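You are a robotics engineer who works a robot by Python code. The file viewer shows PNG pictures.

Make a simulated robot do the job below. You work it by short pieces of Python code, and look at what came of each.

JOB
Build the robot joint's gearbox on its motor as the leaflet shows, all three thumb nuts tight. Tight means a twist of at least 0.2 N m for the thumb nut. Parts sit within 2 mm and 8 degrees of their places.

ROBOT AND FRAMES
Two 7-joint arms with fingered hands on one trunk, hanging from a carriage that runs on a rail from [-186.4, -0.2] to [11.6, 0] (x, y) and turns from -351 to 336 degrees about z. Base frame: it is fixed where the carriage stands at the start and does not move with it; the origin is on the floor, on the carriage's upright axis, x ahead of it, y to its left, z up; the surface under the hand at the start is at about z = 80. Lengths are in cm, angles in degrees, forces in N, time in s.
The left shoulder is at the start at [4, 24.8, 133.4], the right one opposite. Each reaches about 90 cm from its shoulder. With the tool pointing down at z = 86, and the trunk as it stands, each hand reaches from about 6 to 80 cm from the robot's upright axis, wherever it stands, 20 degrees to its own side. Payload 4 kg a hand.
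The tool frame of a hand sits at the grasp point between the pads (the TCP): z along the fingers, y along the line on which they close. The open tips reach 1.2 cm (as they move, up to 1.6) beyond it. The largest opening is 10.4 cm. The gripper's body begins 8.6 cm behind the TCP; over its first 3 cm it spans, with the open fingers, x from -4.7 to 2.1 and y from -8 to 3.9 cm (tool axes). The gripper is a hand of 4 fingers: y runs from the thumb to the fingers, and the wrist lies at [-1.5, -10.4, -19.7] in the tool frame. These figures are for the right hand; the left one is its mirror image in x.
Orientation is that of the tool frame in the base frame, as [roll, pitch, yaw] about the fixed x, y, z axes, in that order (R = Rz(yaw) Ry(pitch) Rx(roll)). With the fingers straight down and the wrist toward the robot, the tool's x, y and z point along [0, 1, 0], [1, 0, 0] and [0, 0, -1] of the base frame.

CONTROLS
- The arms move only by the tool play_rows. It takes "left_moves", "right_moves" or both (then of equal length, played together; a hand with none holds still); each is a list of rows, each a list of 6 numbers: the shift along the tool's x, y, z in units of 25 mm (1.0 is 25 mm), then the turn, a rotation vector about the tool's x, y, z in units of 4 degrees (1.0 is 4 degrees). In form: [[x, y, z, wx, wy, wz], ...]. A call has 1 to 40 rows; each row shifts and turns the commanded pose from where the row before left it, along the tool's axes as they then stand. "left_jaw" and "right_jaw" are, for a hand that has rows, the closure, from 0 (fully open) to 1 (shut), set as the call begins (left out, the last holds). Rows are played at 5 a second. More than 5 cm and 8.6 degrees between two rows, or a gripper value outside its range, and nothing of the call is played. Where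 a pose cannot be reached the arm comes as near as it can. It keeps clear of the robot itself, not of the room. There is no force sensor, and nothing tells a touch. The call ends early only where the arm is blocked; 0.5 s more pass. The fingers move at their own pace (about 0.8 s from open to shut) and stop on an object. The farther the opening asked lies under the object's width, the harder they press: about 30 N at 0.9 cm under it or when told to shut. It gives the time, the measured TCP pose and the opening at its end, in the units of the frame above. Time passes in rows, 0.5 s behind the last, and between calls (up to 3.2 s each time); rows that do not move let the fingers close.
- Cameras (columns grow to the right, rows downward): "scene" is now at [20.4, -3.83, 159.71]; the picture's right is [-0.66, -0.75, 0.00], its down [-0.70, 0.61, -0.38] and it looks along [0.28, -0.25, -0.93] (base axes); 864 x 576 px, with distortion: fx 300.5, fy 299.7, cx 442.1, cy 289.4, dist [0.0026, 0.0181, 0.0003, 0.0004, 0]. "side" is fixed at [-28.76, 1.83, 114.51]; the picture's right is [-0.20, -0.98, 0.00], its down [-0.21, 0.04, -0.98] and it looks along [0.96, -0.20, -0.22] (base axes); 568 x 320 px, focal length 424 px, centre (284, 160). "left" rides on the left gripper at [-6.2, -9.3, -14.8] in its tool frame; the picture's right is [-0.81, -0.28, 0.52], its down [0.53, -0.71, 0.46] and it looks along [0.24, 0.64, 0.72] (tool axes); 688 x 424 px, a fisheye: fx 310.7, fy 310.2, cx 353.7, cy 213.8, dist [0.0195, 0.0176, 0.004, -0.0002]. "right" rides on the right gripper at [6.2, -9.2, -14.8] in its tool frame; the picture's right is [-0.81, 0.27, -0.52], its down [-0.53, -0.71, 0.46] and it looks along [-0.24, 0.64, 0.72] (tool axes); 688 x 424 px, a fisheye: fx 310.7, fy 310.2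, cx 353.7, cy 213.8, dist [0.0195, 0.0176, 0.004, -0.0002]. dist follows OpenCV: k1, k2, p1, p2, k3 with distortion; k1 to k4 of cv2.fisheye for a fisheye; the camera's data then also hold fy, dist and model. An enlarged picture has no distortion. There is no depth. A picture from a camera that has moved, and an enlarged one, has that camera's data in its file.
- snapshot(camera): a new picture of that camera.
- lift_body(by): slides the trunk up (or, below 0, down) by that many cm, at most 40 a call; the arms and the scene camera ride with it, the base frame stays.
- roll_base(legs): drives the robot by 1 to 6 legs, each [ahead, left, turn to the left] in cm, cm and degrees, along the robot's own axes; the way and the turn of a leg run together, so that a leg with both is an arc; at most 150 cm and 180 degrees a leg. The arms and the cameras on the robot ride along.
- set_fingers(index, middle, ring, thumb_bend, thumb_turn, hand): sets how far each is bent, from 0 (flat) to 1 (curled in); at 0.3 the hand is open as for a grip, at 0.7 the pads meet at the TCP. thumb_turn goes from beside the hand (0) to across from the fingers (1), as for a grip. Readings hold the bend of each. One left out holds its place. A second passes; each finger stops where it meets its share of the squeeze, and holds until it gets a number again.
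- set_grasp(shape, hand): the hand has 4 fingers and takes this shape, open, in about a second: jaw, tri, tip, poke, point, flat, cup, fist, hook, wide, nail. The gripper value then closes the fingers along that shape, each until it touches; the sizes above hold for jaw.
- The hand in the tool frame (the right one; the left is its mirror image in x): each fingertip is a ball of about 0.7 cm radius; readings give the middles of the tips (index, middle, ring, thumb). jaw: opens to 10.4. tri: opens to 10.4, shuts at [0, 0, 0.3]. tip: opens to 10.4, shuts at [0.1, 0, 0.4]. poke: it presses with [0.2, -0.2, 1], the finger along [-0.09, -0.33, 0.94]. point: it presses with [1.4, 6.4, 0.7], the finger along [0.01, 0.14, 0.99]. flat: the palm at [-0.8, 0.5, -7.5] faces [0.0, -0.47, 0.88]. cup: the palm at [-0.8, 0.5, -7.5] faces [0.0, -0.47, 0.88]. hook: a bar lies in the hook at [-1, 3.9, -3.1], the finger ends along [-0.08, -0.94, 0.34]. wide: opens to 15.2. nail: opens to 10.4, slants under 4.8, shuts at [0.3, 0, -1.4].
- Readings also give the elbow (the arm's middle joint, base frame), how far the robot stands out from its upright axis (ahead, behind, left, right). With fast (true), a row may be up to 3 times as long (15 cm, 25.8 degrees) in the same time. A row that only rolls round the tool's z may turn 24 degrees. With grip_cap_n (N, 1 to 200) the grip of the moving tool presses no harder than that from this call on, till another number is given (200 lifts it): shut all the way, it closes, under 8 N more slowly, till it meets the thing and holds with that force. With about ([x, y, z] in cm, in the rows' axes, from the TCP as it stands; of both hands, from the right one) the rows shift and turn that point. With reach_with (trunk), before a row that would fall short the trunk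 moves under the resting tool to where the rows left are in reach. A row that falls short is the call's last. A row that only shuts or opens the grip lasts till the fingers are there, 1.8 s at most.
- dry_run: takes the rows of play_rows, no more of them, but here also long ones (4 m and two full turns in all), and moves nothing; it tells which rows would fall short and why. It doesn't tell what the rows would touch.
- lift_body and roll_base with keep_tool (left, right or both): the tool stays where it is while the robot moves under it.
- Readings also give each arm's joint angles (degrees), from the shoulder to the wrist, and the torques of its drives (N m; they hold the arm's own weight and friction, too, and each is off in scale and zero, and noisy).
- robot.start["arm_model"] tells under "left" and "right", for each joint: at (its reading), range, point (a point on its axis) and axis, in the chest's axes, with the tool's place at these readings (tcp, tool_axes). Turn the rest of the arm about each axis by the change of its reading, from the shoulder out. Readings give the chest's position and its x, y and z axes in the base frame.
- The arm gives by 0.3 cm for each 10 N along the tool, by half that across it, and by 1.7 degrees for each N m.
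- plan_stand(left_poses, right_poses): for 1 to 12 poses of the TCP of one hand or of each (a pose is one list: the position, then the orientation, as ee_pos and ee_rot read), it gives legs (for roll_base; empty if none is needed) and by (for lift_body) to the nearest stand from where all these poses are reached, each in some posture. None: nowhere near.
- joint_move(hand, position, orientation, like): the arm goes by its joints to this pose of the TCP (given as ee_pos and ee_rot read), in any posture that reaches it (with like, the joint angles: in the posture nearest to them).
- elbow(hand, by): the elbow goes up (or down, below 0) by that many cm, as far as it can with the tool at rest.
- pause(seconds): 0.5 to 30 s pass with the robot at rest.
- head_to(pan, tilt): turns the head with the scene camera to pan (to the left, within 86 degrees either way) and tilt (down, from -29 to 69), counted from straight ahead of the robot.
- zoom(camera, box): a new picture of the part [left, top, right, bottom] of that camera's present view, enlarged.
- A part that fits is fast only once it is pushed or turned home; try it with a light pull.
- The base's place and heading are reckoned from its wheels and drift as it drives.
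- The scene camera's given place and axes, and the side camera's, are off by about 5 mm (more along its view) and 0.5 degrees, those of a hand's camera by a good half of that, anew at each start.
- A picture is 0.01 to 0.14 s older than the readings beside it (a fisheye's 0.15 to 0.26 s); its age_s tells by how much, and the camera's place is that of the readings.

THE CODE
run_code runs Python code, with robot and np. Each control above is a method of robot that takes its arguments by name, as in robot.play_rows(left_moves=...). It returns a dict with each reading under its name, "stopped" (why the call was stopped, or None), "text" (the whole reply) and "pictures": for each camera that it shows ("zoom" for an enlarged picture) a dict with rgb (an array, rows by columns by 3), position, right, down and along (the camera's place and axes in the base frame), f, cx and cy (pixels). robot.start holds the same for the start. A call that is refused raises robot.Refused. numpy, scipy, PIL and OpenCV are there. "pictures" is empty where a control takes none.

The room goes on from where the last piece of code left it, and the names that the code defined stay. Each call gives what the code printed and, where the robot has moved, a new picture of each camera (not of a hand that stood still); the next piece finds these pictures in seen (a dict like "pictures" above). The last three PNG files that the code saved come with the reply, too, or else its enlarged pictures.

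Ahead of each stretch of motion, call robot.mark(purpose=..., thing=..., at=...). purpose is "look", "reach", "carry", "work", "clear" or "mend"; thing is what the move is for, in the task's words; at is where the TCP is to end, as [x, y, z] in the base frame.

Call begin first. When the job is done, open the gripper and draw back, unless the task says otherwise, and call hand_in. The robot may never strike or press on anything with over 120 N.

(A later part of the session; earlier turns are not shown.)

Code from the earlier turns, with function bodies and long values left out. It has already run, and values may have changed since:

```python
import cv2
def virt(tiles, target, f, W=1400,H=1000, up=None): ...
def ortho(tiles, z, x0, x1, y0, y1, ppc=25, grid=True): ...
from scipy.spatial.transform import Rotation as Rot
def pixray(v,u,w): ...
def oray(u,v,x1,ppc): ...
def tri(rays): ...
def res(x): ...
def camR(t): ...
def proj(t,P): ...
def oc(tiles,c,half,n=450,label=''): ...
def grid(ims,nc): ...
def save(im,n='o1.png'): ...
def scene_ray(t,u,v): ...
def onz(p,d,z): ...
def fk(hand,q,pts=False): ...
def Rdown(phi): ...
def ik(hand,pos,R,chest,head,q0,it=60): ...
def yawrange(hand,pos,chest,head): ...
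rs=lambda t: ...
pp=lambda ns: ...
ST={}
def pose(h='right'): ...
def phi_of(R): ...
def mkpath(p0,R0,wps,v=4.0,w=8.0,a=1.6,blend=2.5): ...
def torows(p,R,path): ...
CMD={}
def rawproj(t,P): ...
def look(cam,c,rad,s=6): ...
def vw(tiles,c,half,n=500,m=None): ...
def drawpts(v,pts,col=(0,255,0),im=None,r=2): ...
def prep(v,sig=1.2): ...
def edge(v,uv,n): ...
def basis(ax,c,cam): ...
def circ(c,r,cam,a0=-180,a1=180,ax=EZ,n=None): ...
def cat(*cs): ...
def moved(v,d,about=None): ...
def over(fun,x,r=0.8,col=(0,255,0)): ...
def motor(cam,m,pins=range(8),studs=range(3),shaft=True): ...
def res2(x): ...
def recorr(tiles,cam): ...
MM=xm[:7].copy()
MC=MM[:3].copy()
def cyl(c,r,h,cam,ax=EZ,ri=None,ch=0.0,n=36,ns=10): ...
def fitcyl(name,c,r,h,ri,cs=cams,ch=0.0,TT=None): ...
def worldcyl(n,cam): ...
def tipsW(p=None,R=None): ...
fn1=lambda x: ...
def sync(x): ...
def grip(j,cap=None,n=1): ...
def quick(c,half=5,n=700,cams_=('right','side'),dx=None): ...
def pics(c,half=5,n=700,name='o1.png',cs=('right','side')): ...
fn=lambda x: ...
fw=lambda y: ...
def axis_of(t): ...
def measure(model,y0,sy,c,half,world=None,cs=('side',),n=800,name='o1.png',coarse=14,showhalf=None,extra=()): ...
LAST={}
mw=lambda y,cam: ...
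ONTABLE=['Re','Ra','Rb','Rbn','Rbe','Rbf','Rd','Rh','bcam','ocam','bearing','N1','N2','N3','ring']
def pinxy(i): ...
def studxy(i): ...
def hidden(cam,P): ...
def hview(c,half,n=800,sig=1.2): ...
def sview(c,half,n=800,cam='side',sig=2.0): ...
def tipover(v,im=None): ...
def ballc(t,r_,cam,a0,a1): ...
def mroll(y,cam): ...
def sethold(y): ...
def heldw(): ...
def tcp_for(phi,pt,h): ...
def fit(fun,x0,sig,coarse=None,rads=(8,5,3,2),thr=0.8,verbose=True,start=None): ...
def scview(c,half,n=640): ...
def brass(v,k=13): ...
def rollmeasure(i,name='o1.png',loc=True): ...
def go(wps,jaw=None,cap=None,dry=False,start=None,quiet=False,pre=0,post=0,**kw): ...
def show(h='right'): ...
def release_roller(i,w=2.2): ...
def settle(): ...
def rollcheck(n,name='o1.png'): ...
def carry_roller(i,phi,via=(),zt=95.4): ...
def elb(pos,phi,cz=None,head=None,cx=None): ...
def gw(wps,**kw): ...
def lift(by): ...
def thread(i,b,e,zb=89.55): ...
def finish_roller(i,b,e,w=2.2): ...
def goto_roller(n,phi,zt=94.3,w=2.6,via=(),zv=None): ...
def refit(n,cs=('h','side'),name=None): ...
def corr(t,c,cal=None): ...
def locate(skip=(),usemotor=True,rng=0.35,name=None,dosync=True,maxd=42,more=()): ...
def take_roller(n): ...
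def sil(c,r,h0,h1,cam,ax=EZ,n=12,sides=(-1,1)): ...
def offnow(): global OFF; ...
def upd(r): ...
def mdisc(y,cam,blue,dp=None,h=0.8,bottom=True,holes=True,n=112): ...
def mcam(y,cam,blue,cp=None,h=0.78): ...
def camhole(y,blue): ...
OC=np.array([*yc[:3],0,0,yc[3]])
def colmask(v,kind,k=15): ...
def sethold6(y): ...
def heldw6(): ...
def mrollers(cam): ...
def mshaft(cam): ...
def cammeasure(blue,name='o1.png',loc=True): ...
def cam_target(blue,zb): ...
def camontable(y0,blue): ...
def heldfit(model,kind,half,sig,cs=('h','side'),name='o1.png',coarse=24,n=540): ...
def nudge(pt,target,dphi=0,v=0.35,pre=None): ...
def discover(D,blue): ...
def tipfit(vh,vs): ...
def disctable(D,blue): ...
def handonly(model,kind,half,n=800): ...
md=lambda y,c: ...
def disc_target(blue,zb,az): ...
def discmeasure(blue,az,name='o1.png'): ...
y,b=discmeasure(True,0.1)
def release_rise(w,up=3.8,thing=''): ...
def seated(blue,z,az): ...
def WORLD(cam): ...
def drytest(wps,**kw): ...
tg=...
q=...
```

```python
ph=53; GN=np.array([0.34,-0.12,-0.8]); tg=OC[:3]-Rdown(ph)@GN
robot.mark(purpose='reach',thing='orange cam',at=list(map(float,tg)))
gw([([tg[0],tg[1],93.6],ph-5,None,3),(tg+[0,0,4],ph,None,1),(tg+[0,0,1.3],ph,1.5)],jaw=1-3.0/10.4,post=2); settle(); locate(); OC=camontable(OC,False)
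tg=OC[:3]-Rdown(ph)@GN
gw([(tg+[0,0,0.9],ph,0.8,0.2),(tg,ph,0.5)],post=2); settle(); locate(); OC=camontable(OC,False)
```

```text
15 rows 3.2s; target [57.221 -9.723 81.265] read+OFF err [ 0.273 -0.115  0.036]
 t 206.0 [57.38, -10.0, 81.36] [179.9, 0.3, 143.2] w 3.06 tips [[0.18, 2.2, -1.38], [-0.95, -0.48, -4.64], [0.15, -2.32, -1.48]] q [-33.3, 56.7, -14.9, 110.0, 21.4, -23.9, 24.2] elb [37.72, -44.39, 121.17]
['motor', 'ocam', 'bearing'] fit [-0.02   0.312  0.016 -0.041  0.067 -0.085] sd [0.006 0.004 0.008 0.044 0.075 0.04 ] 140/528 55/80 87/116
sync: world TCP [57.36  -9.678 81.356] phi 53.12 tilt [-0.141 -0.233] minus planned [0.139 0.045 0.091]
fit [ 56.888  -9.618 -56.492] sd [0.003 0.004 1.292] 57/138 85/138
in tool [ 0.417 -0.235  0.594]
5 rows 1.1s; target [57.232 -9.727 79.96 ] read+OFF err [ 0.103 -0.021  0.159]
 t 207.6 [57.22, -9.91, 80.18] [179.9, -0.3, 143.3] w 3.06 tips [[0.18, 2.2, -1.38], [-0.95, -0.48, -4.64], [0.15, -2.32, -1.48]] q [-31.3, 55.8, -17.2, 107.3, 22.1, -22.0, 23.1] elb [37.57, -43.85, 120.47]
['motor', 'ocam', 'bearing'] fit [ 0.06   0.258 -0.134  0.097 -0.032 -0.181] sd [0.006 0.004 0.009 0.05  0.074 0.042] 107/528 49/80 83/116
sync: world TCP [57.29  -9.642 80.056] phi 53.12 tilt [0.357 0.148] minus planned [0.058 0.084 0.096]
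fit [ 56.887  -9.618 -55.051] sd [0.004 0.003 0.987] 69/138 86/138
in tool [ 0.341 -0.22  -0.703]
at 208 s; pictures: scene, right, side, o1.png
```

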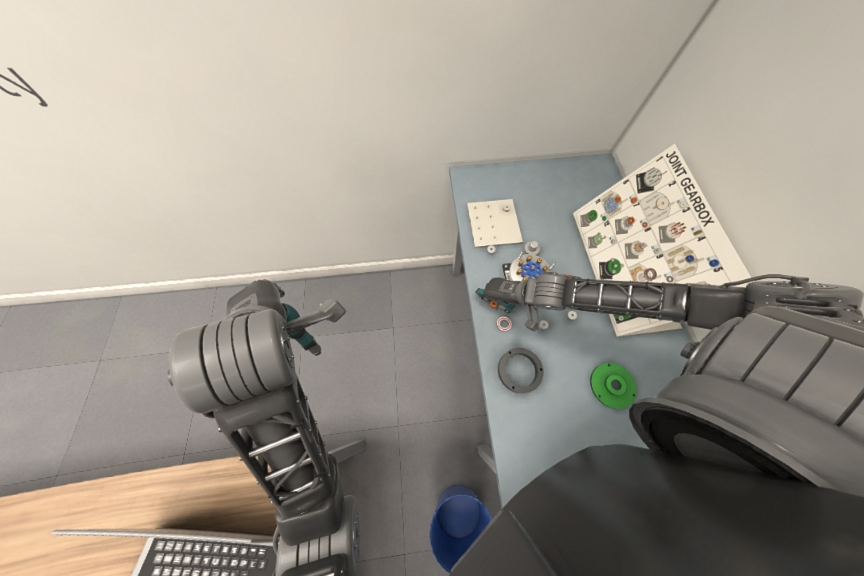

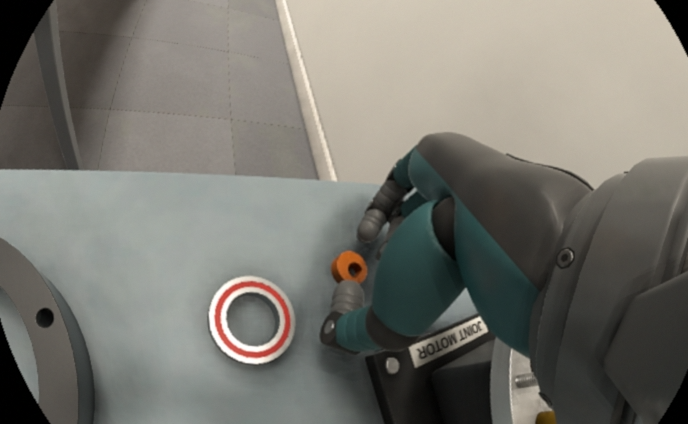

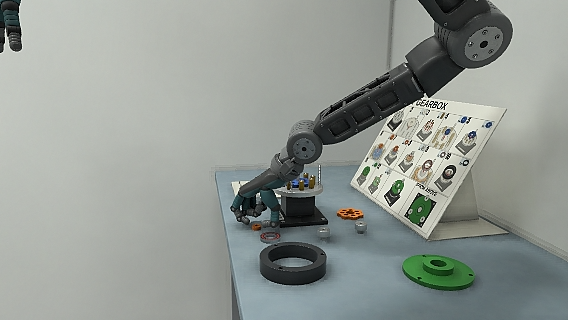

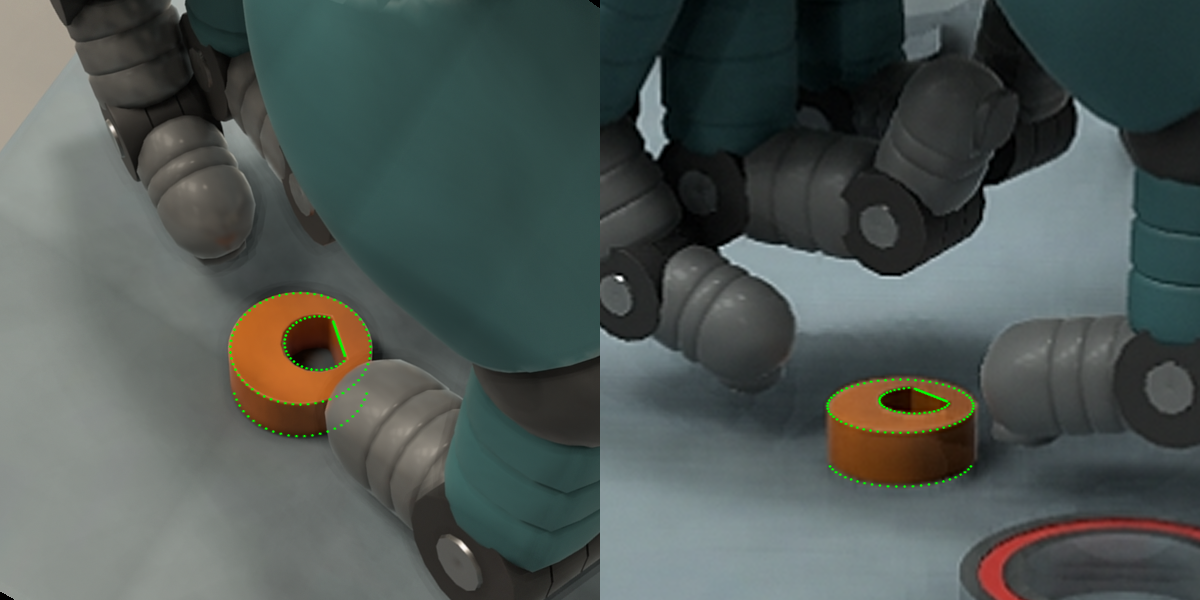

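```python
import inspect
names=['gw','nudge','release_rise','locate','sethold6','heldw6','heldfit','handonly','cammeasure','cam_target','camhole','camontable','grip','settle','upd']
names=['go','mkpath','torows','pose','show','sync','offnow','hview','sview','scview','look','vw','prep','fit','over','WORLD','worldcyl','mcam','mdisc','cyl','circ','sil','disc_target','discmeasure','seated','disctable','discover','drytest','lift','elb']
names=['go','mkpath','torows','pose','show','sync','offnow','hview','sview','scview','look','vw','prep','corr','moved','colmask','Rdown','oc']
R_=CMD['R']; tgt=CMD['p']+R_@np.array([0,-0.08,0.09])
robot.mark(purpose='reach',thing='orange cam',at=list(map(float,tgt)))
rows=torows(CMD['p'],R_,[(tgt,R_)])
upd(robot.play_rows(right_moves=rows)); CMD['p']=tgt
grip(1,5)
ONTABLE.remove('ocam'); sethold6(OC)
up=CMD['p']+[0,0,1.6]
robot.mark(purpose='carry',thing='orange cam',at=list(map(float,up)))
gw([(up,None,0.8)]); settle()
locate()
y=heldfit(lambda y,c:mcam(y,c,False),'orange',2.2,[.15,.15,.1,3,3,5])
print(y)
```

```text
t 210.3 [57.15, -10.01, 80.06] [179.8, -0.3, 143.3] w 1.32 tips [[0.31, 1.37, -1.32], [-0.76, -0.4, -5.25], [0.29, -1.58, -1.5]] q [-31.6, 55.7, -17.0, 107.3, 21.9, -21.8, 23.2] elb [37.65, -43.85, 120.4]
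in tool [ 0.341 -0.14  -0.793] [ 0.006  0.003 -1.   ] az -108.2
3 rows 1.1s; target [57.242 -9.706 81.566] read+OFF err [ 0.073 -0.132 -0.137]
 t 211.4 [57.2, -10.0, 81.49] [179.9, -0.3, 143.3] w 1.29 tips [[0.31, 1.37, -1.32], [-0.83, -0.34, -5.68], [0.22, -1.65, -1.5]] q [-33.7, 57.3, -14.7, 110.2, 22.2, -23.1, 24.3] elb [37.93, -44.5, 121.24]
['motor', 'bearing'] fit [ 0.029  0.241  0.033  0.153  0.009 -0.127] sd [0.007 0.006 0.011 0.067 0.103 0.058] 135/528 88/116
sync: world TCP [57.209 -9.749 81.513] phi 53.17 tilt [0.412 0.189] minus planned [-0.033 -0.043 -0.053]
fit [ 56.86   -9.656  82.258  -0.377  -0.47  -57.626] sd [0.005 0.004 0.004 0.361 0.225 1.378] 65/138 81/138
in tool [ 0.34  -0.132 -0.743] [ 0.017  0.004 -1.   ] az -110.8
[ 56.86   -9.656  82.258  -0.377  -0.47  -57.626]
at 212 s; pictures: scene, right, side, o1.png
```

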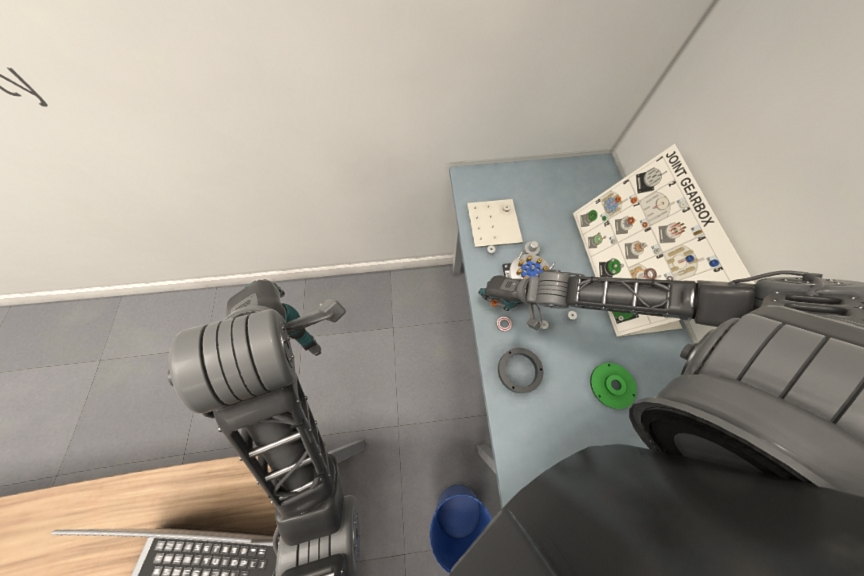

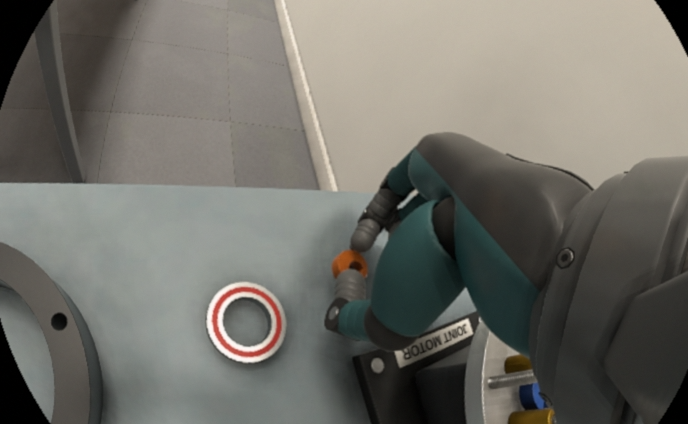

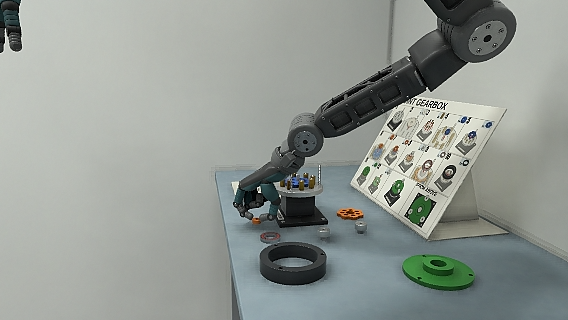

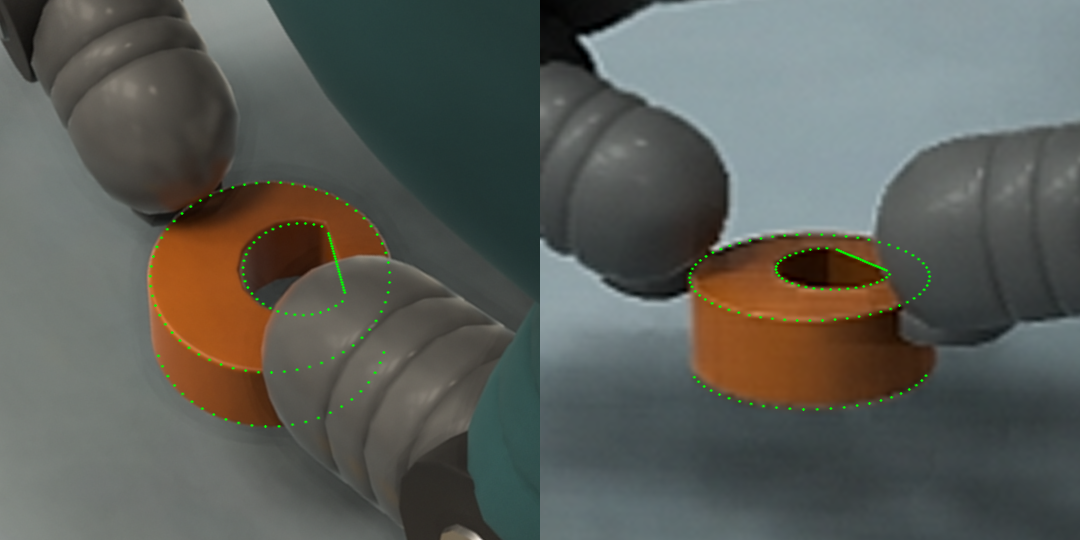

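```python
tp,ph=cam_target(False,90.6); print(tp,ph)
p=CMD['p'].copy()
robot.mark(purpose='carry',thing='orange cam',at=list(map(float,tp)))
wps=[([p[0]-0.3,p[1]+0.3,93.6],45,None,2.5),([tp[0],tp[1],93.6],ph,None,1.2),(tp,ph,1.5)]
gw(wps,w=8.4); settle()
y,b,e=cammeasure(False)
v=sview(MC+[0,0,5],8,900); save(v['rgb'],'o2.png')
```

```text
[ 62.931 -20.381  90.637] -69.10146224738912
21 rows 4.7s; target [ 62.931 -20.381  90.637] read+OFF err [-0.289 -0.003 -0.116]
 t 216.6 [62.84, -20.59, 90.58] [179.5, 0.3, 20.8] w 1.29 tips [[0.31, 1.37, -1.32], [-0.83, -0.34, -5.68], [0.22, -1.65, -1.5]] q [-18.6, 11.5, 11.4, 116.8, -23.6, -103.8, 91.0] elb [26.86, -28.06, 107.07]
['motor', 'N1', 'N2', 'N3'] fit [-0.41   0.181 -0.058 -0.041  0.246  0.044] sd [0.004 0.006 0.008 0.048 0.028 0.022] 249/528 87/122 113/122 19/122
sync: world TCP [ 62.42  -20.419  90.522] phi -69.15 tilt [-0.615  0.348] minus planned [-0.511 -0.038 -0.115]
fit [  62.725  -20.156   91.296    0.278    2.864 -178.418] sd [0.004 0.006 0.004 0.349 0.245 1.364] 72/138 39/84 0/138
in tool [ 0.371 -0.131 -0.778] [ 0.035  0.03  -0.999] az -109.3
hole bottom [ 62.437 -20.159  90.529] offset [-0.515 -0.023] angle error 1.5
at 217 s; pictures: scene, right, side, o1.png, o2.png
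```

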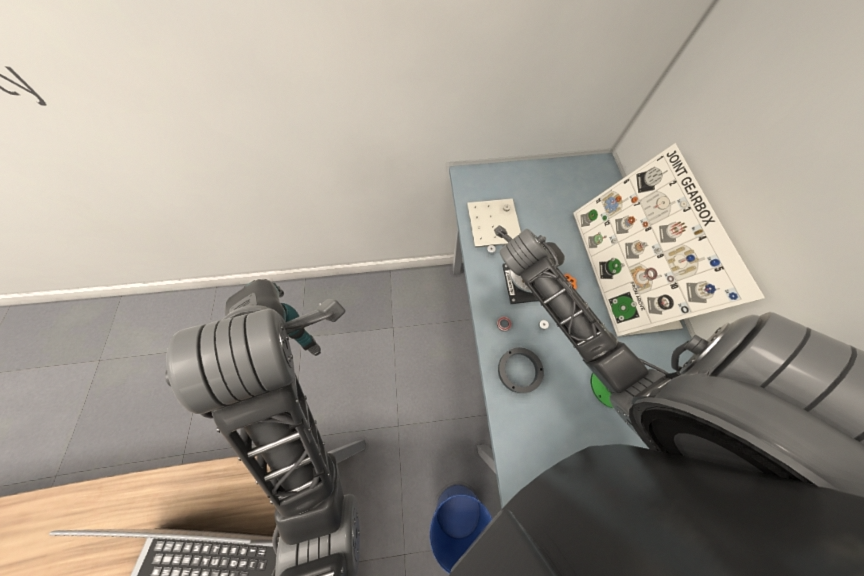

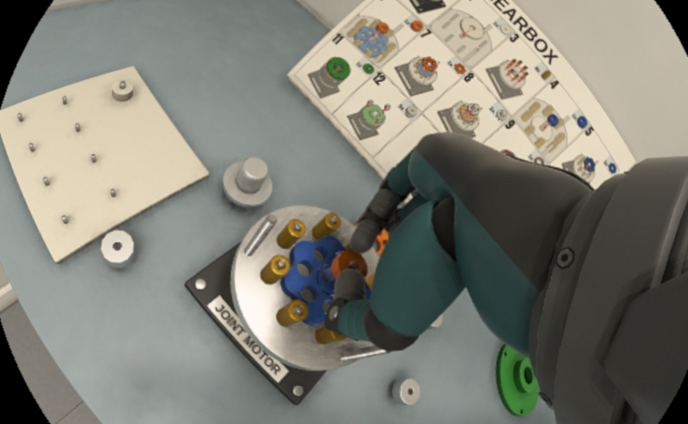

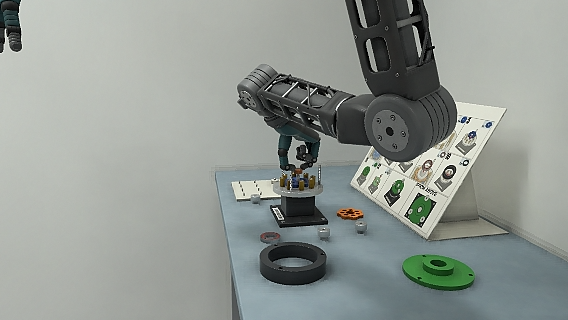

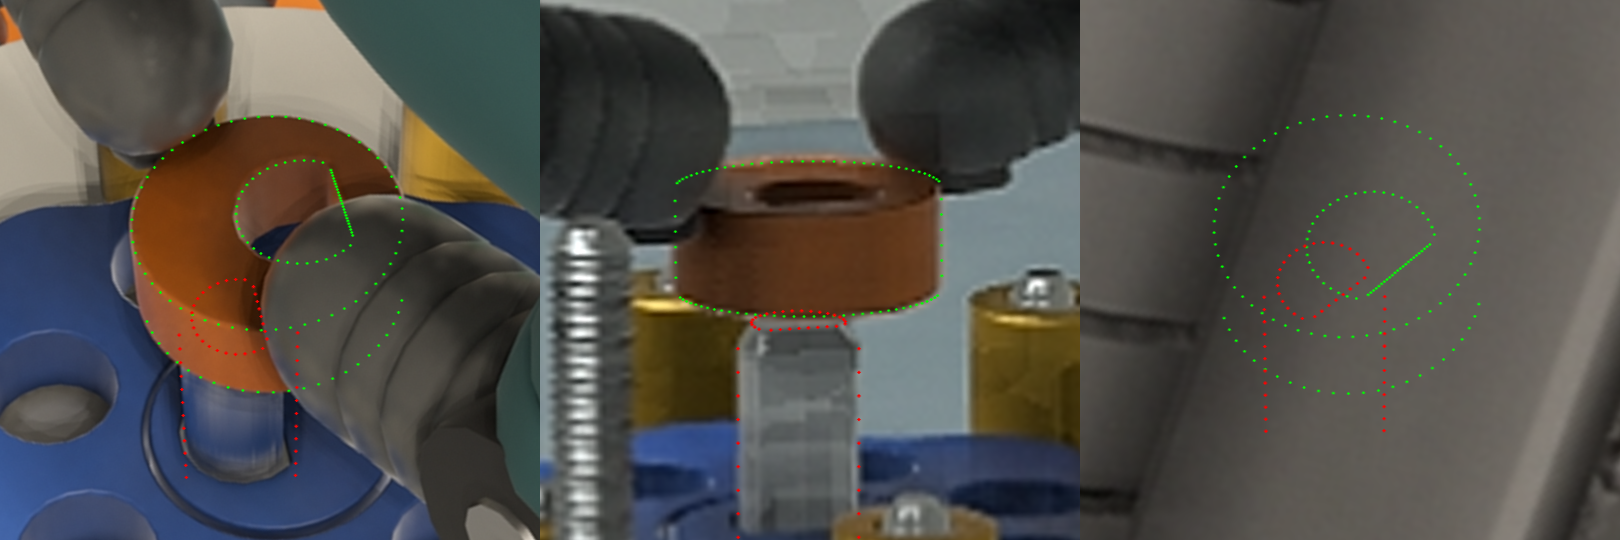

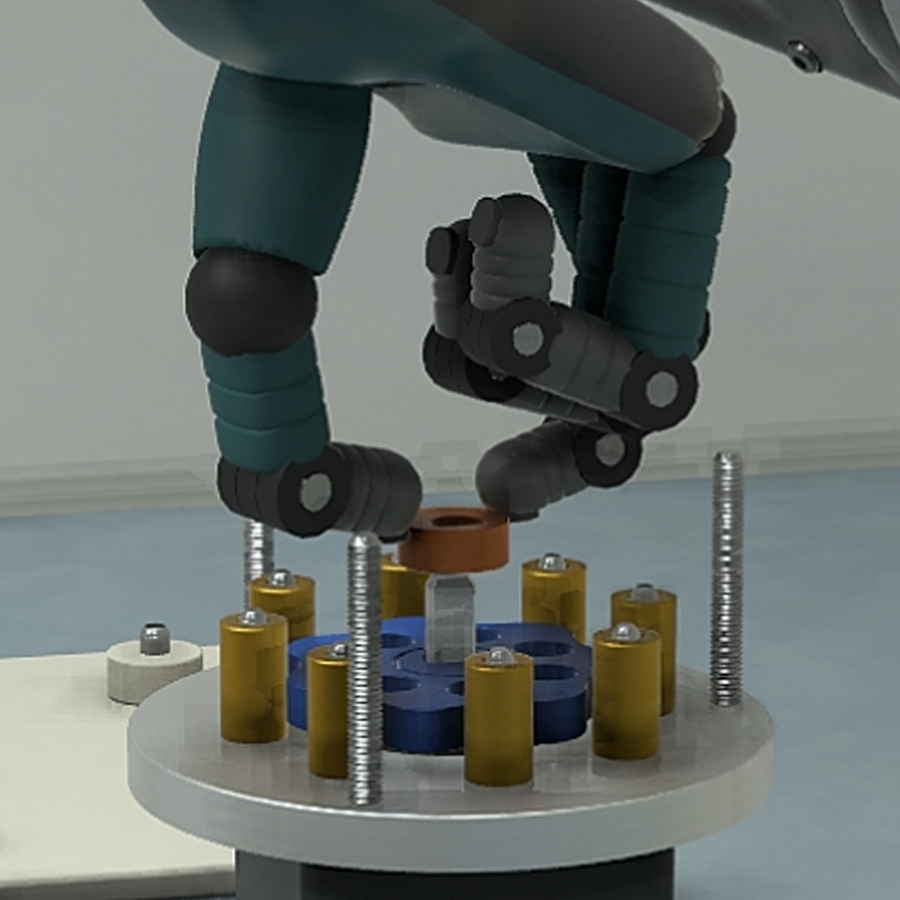

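```python
robot.mark(purpose='carry',thing='orange cam',at=list(map(float,CMD['p']+[0.5,0,-1.0])))
nudge(b,[MC[0],MC[1],90.33],-1.0)
y,b,e=cammeasure(False)
```

```text
['motor', 'N1', 'N2', 'N3'] fit [-0.442  0.118  0.061 -0.027  0.295 -0.001] sd [0.003 0.005 0.008 0.044 0.027 0.021] 262/528 94/122 113/122 48/122
sync: world TCP [ 63.008 -20.352  90.431] phi -70.20 tilt [-0.121  0.261] minus planned [0.077 0.044 0.108]
fit [  63.322  -20.089   91.223    0.967    1.906 -178.839] sd [0.004 0.006 0.004 0.352 0.246 1.38 ] 65/138 41/84 0/138
in tool [ 0.38  -0.141 -0.793] [ 0.021  0.028 -0.999] az -108.6
hole bottom [ 63.046 -20.081  90.451] offset [0.094 0.055] angle error 1.1
at 219 s; pictures: scene, right, side, o1.png
```

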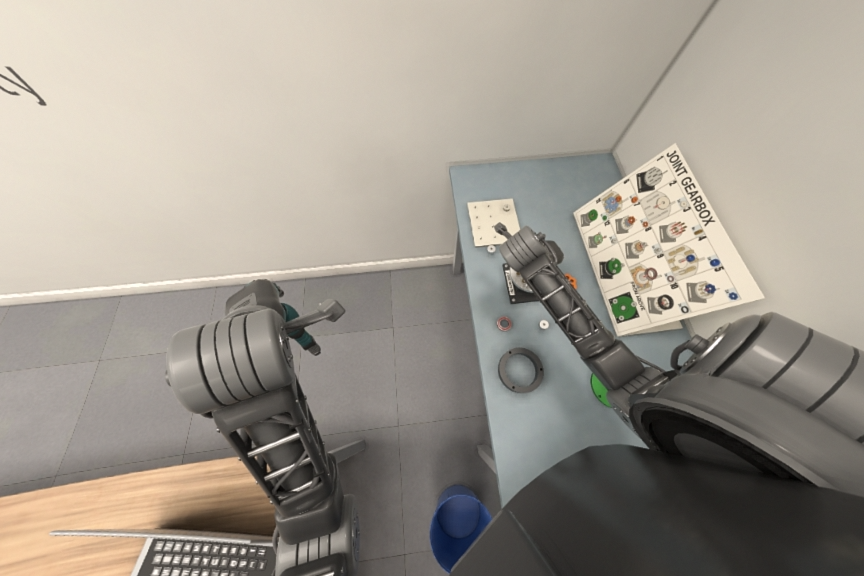

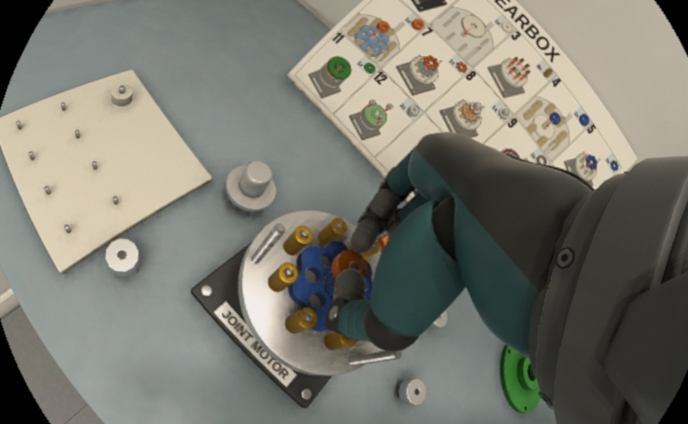

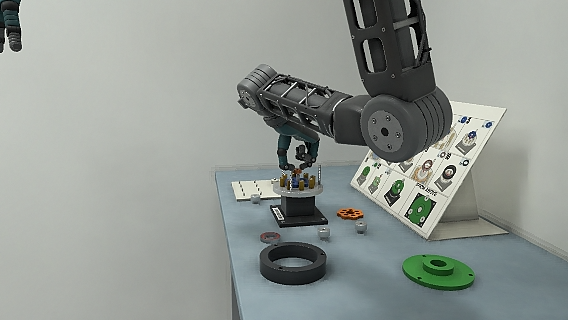

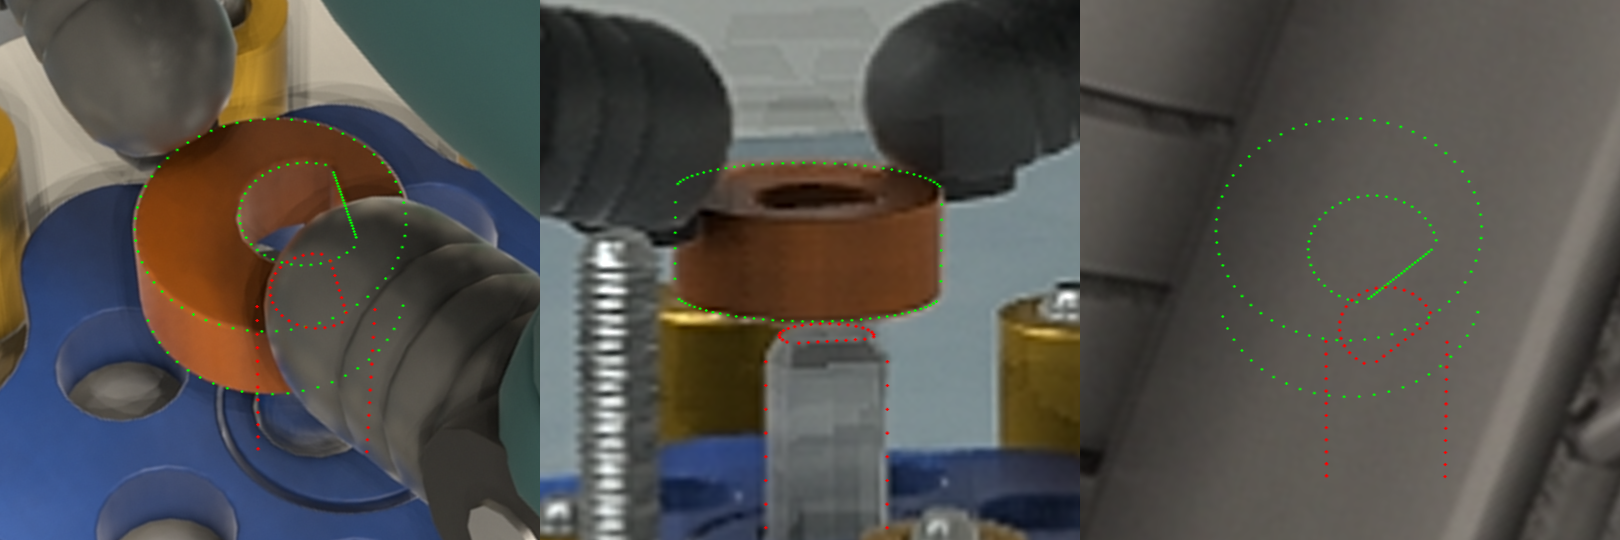

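```python
nudge(b,[MC[0],MC[1],90.24],-0.5,v=0.3)
y,b,e=cammeasure(False)
```

```text
['motor', 'N1', 'N2', 'N3'] fit [-0.367  0.19  -0.059 -0.033  0.394  0.025] sd [0.003 0.006 0.008 0.047 0.027 0.021] 254/528 90/122 116/122 33/122
sync: world TCP [ 62.883 -20.35   90.301] phi -70.67 tilt [-0.094  0.267] minus planned [-0.028  0.057  0.081]
fit [  63.207  -20.124   91.057   -0.543    1.93  -181.888] sd [0.004 0.007 0.004 0.428 0.267 1.606] 56/138 32/84 0/138
in tool [ 0.376 -0.107 -0.758] [ 0.03   0.002 -1.   ] az -111.2
hole bottom [ 62.931 -20.123  90.286] offset [-0.021  0.014] angle error -2.0
at 220 s; pictures: scene, side, o1.png
```

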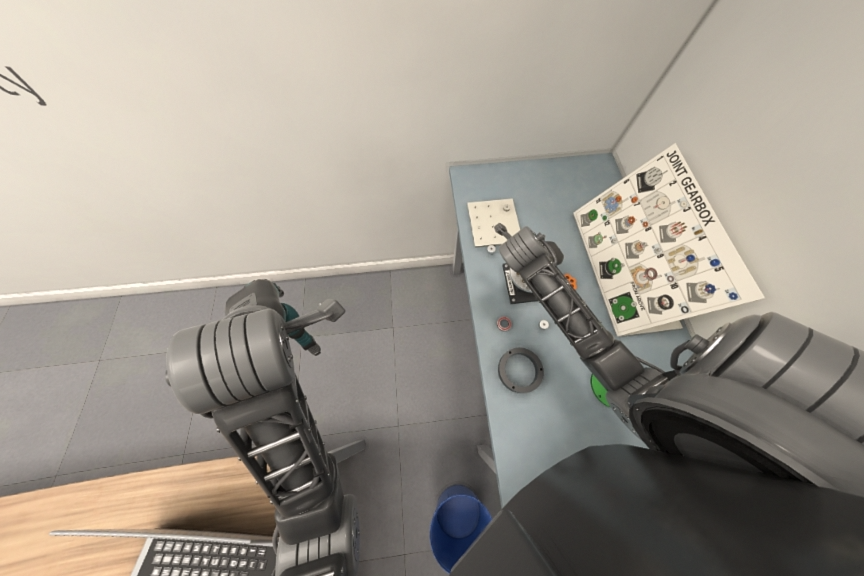

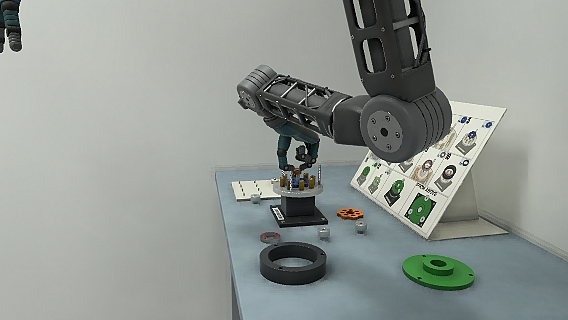

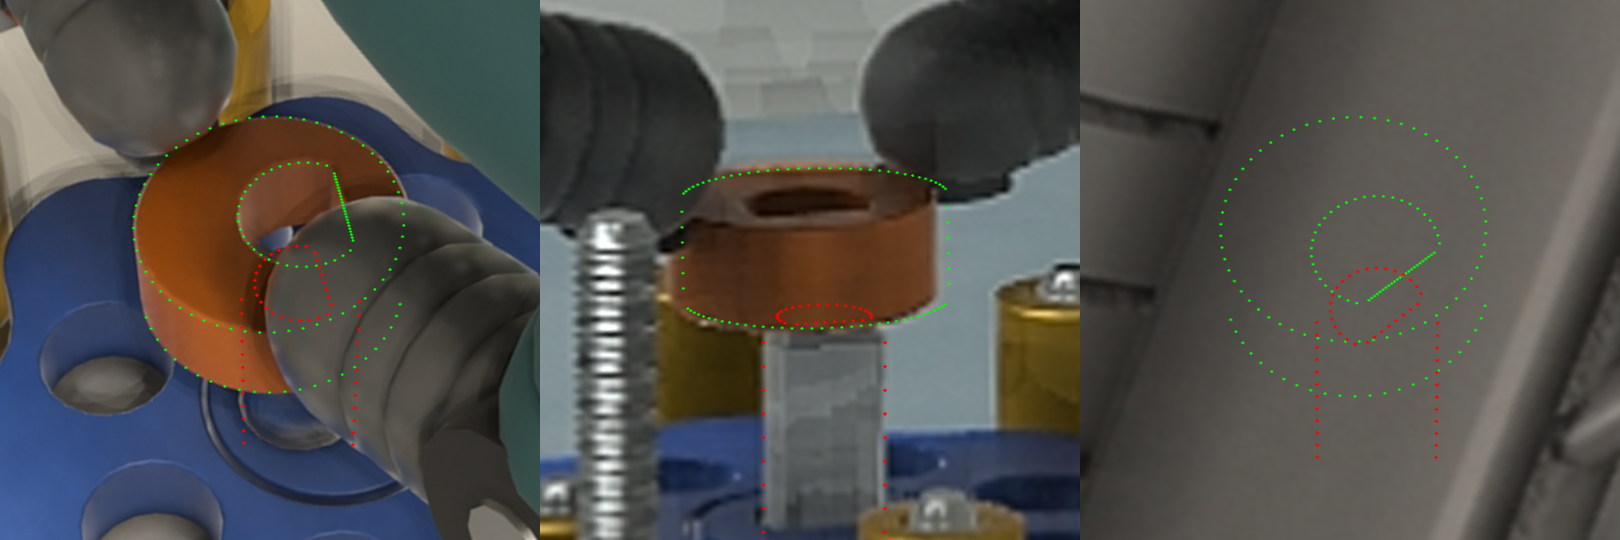

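```python
def jointcam(blue,hc=np.array([0.372,-0.133,-0.78]),name='o1.png'):
    """hand pose from motor + held cam seen by the side camera"""
    p,R=pose(); x0=LAST['x'].copy(); f1=LAST['f1']; y0=heldw6(); c=y0[:3]-[0,0,0.6]; kind='blue' if blue else 'orange'
    vs=colmask(sview(c,2.0,540),kind)
    vh0=colmask(prep(vw(look('right',c-x0[:3],2.6),c-x0[:3],2.0,540)),kind)
    def camy(z):
        return z[6:12]
    def f(z):
        y=z[6:12]; vh=moved(vh0,z[:6],p)
        return f1(z[:6])+[(vh,mcam(y,vh['position'],blue)),(vs,cyl(y[:3],0.985,0.78,vs['position'],ax=axis_of(y[3:5]),ns=14))]
    best=None
    y=fit(lambda y:[(vs,cyl(y[:3],0.985,0.78,vs['position'],ns=14))],y0[:3],[.03,.2,.2],coarse=24,rads=(6,5,4,3,2)); d=y-y0[:3]
    z=fit(f,np.r_[x0,y0],[.15,.15,.15,.2,.2,.2,.15,.15,.15,2,2,3],rads=(8,6,5,4,3,2),start=np.r_[x0[:3]+d,x0[3:],y,y0[3:]])
    LAST['x']=z[:6]; sync(z[:6]); y=z[6:]; sethold6(y); b=camhole(y,blue); print('hole bottom',b,'offset',b[:2]-MC[:2],'angle error %.1f'%((y[5]-180.1+180)%360-180))
    ims=over(f,z); ims=[cv2.resize(ims[0],(540,540),interpolation=cv2.INTER_AREA)]+ims[-2:]
    for v,im in zip((moved(vh0,z[:6],p),vs),ims[1:]): drawpts(v,cat(mshaft(v['position']),sil([MC[0],MC[1],88],0.45,0,2.0,v['position']))[0],(255,0,0),im,1)
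    save(np.hstack(ims),name); return y,b
y,b=jointcam(False)
```

```text
fit [ 63.208 -20.025  91.034] sd [0.03  0.009 0.009] 48/100
fit [  -0.365    0.189   -0.064   -0.036    0.418    0.017   63.192  -20.099   91.061   -0.921    1.993 -179.123] sd [0.004 0.006 0.008 0.046 0.028 0.021] 248/528 91/122 116/122 32/122 69/138 33/100
sync: world TCP [ 62.885 -20.351  90.296] phi -70.68 tilt [-0.097  0.291] minus planned [ 0.002 -0.    -0.005]
in tool [ 0.368 -0.136 -0.767] [ 0.033 -0.004 -0.999] az -108.4
hole bottom [ 62.915 -20.116  90.29 ] offset [-0.037  0.021] angle error 0.8
at 220 s; pictures: o1.png
```

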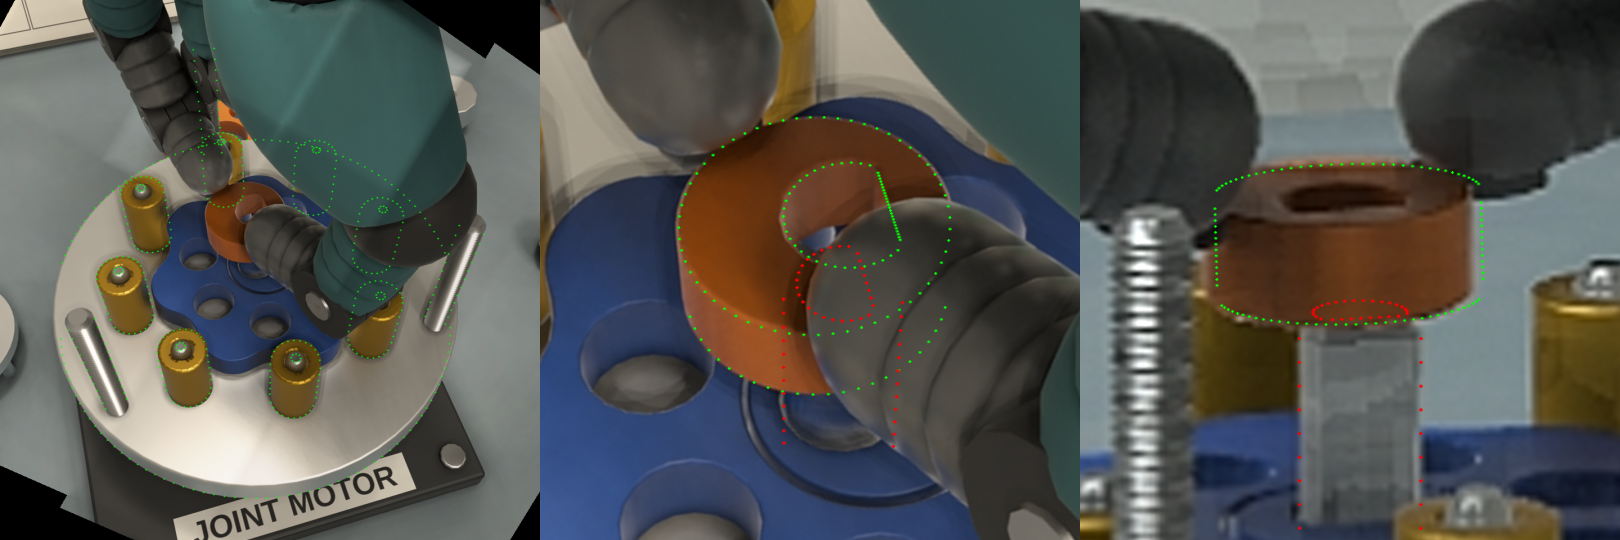

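```python
print(pose()[0], ST['clock'])
y,b,e=cammeasure(False)
print(pose()[0], robot.snapshot(camera='right')['pictures']['right'].keys())
```

```text
[ 63.25 -20.54  90.36] 219.7
['motor', 'N1', 'N2', 'N3'] fit [-0.366  0.19  -0.061 -0.035  0.396  0.026] sd [0.004 0.006 0.008 0.046 0.027 0.021] 245/528 87/122 112/122 32/122
sync: world TCP [ 62.884 -20.35   90.299] phi -70.67 tilt [-0.096  0.268] minus planned [-0.002  0.     0.003]
fit [  63.188  -20.101   91.061   -1.033    2.114 -178.702] sd [0.003 0.007 0.004 0.41  0.298 1.293] 66/138 31/84 0/138
in tool [ 0.366 -0.135 -0.763] [ 0.036 -0.005 -0.999] az -108.0
hole bottom [ 62.91  -20.12   90.291] offset [-0.042  0.016] angle error 1.2
[ 63.25 -20.54  90.36] dict_keys(['position', 'right', 'down', 'along', 'f', 'cx', 'cy', 'fy', 'dist', 'model', 'age_s', 'rgb'])
at 220 s; pictures: o1.png
```

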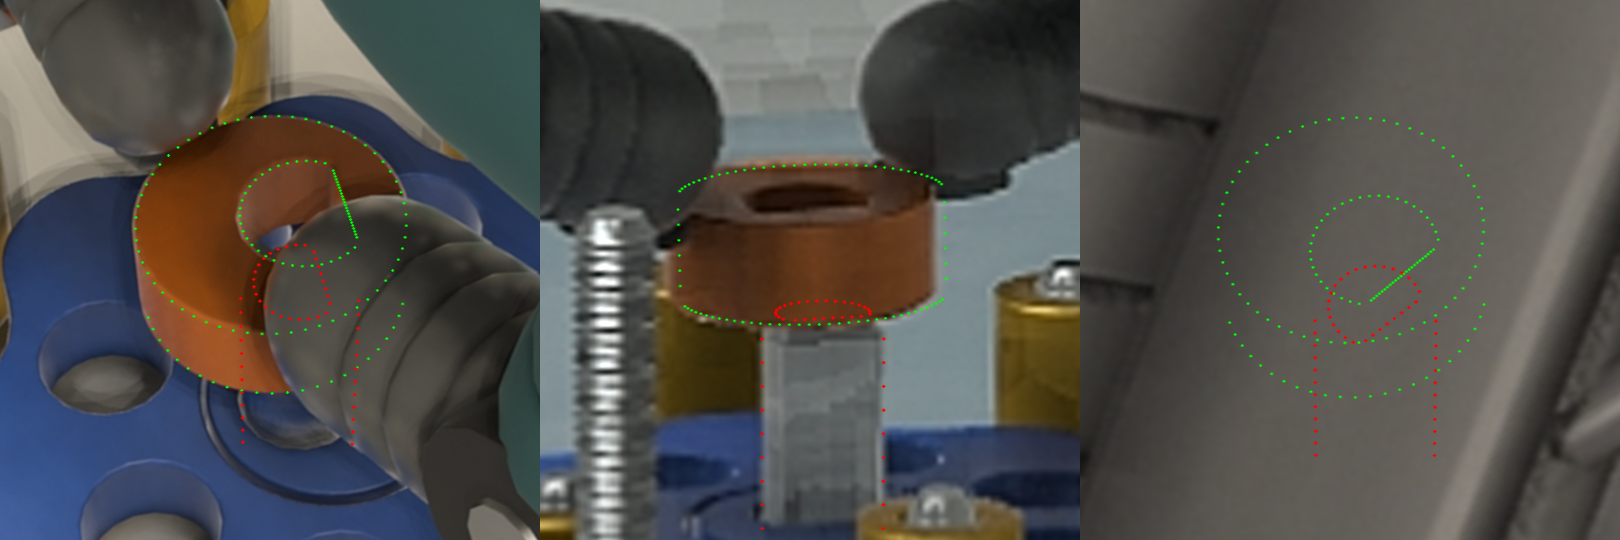

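```python
settle(); print(pose()[0])
y,b,e=cammeasure(False)
```

```text
[ 63.25 -20.54  90.36]
['motor', 'N1', 'N2', 'N3'] fit [-0.368  0.195 -0.061 -0.033  0.401  0.024] sd [0.003 0.005 0.008 0.045 0.027 0.02 ] 246/528 93/122 114/122 42/122
sync: world TCP [ 62.882 -20.345  90.299] phi -70.68 tilt [-0.094  0.274] minus planned [-0.002  0.005 -0.   ]
fit [  63.224  -19.998   91.09    -1.652    1.888 -183.261] sd [0.005 0.005 0.003 0.363 0.253 1.482] 51/138 46/84 0/138
in tool [ 0.434 -0.215 -0.792] [ 0.036 -0.016 -0.999] az -112.6
hole bottom [ 62.949 -20.006  90.318] offset [-0.003  0.131] angle error -3.4
at 220 s; pictures: scene, side, o1.png
```

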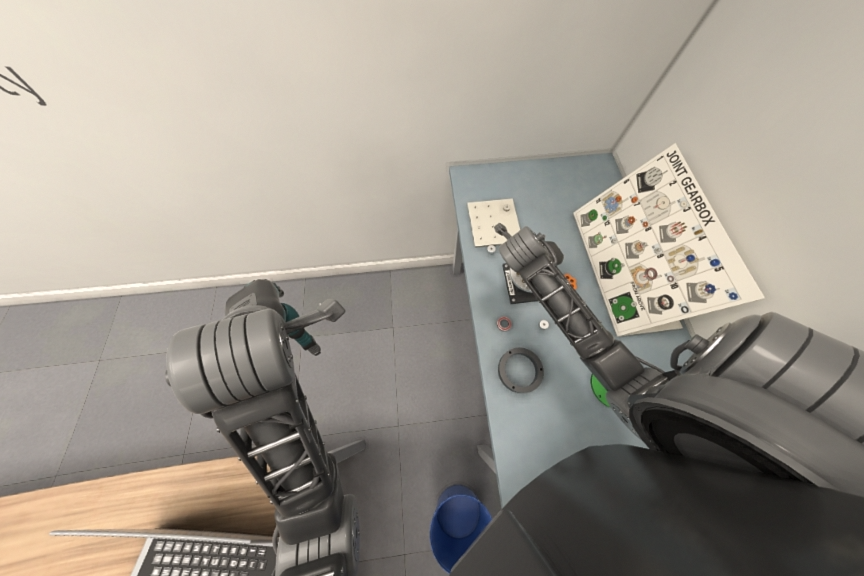

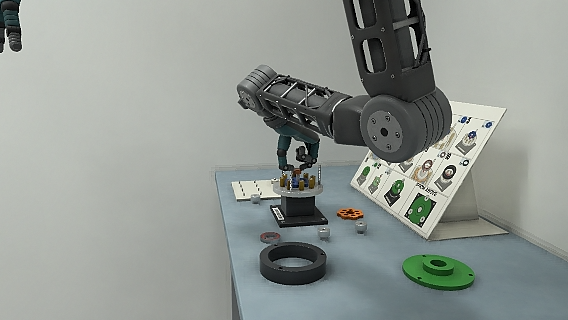

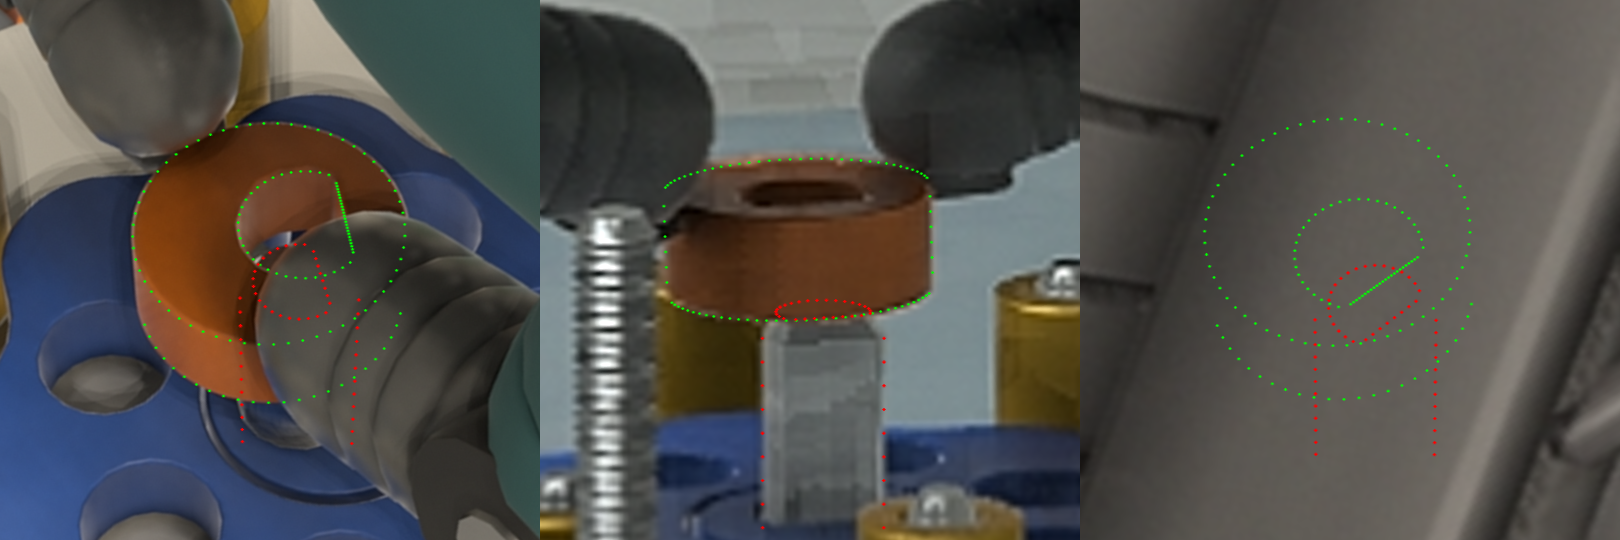

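```python
show(); print({k:v for k,v in ST.items() if 'right' in k and ('bend' in k or 'finger' in k)})
settle(); show(); print({k:v for k,v in ST.items() if 'right' in k and ('bend' in k or 'finger' in k)})
y,b,e=cammeasure(False)
```

```text
t 220.2 [63.25, -20.54, 90.36] [179.9, -0.1, 19.3] w 1.3 tips [[0.28, 1.29, -1.28], [-0.85, -0.26, -5.51], [0.37, -1.69, -1.51]] q [-17.4, 11.1, 12.0, 115.6, -23.6, -103.9, 91.6] elb [27.37, -27.51, 106.96]
{'right_bend': [0.73, 0.98, 1.0, 0.5, 1.0], 'right_fingertips': [[0.28, 1.29, -1.28], [-0.85, -0.26, -5.51], [-2.51, -0.53, -6.26], [0.37, -1.69, -1.51]]}
 t 220.7 [63.25, -20.54, 90.36] [179.9, -0.1, 19.3] w 1.31 tips [[0.28, 1.29, -1.28], [-0.74, -0.39, -5.35], [0.37, -1.69, -1.51]] q [-17.4, 11.1, 12.0, 115.6, -23.6, -103.9, 91.6] elb [27.37, -27.51, 106.96]
{'right_bend': [0.73, 0.97, 0.99, 0.5, 1.0], 'right_fingertips': [[0.28, 1.29, -1.28], [-0.74, -0.39, -5.35], [-2.48, -0.61, -6.15], [0.37, -1.69, -1.51]]}
['motor', 'N1', 'N2', 'N3'] fit [-0.367  0.194 -0.062 -0.037  0.404  0.023] sd [0.004 0.006 0.008 0.045 0.027 0.02 ] 244/528 94/122 116/122 43/122
sync: world TCP [ 62.883 -20.346  90.298] phi -70.68 tilt [-0.098  0.277] minus planned [ 0.001 -0.    -0.002]
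fit [  63.21   -20.009   91.099   -1.399    2.16  -182.826] sd [0.003 0.006 0.004 0.349 0.271 1.317] 67/138 34/84 0/138
in tool [ 0.416 -0.209 -0.803] [ 0.039 -0.011 -0.999] az -112.1
hole bottom [ 62.931 -20.016  90.329] offset [-0.021  0.121] angle error -2.9
at 221 s; pictures: scene, side, o1.png
```

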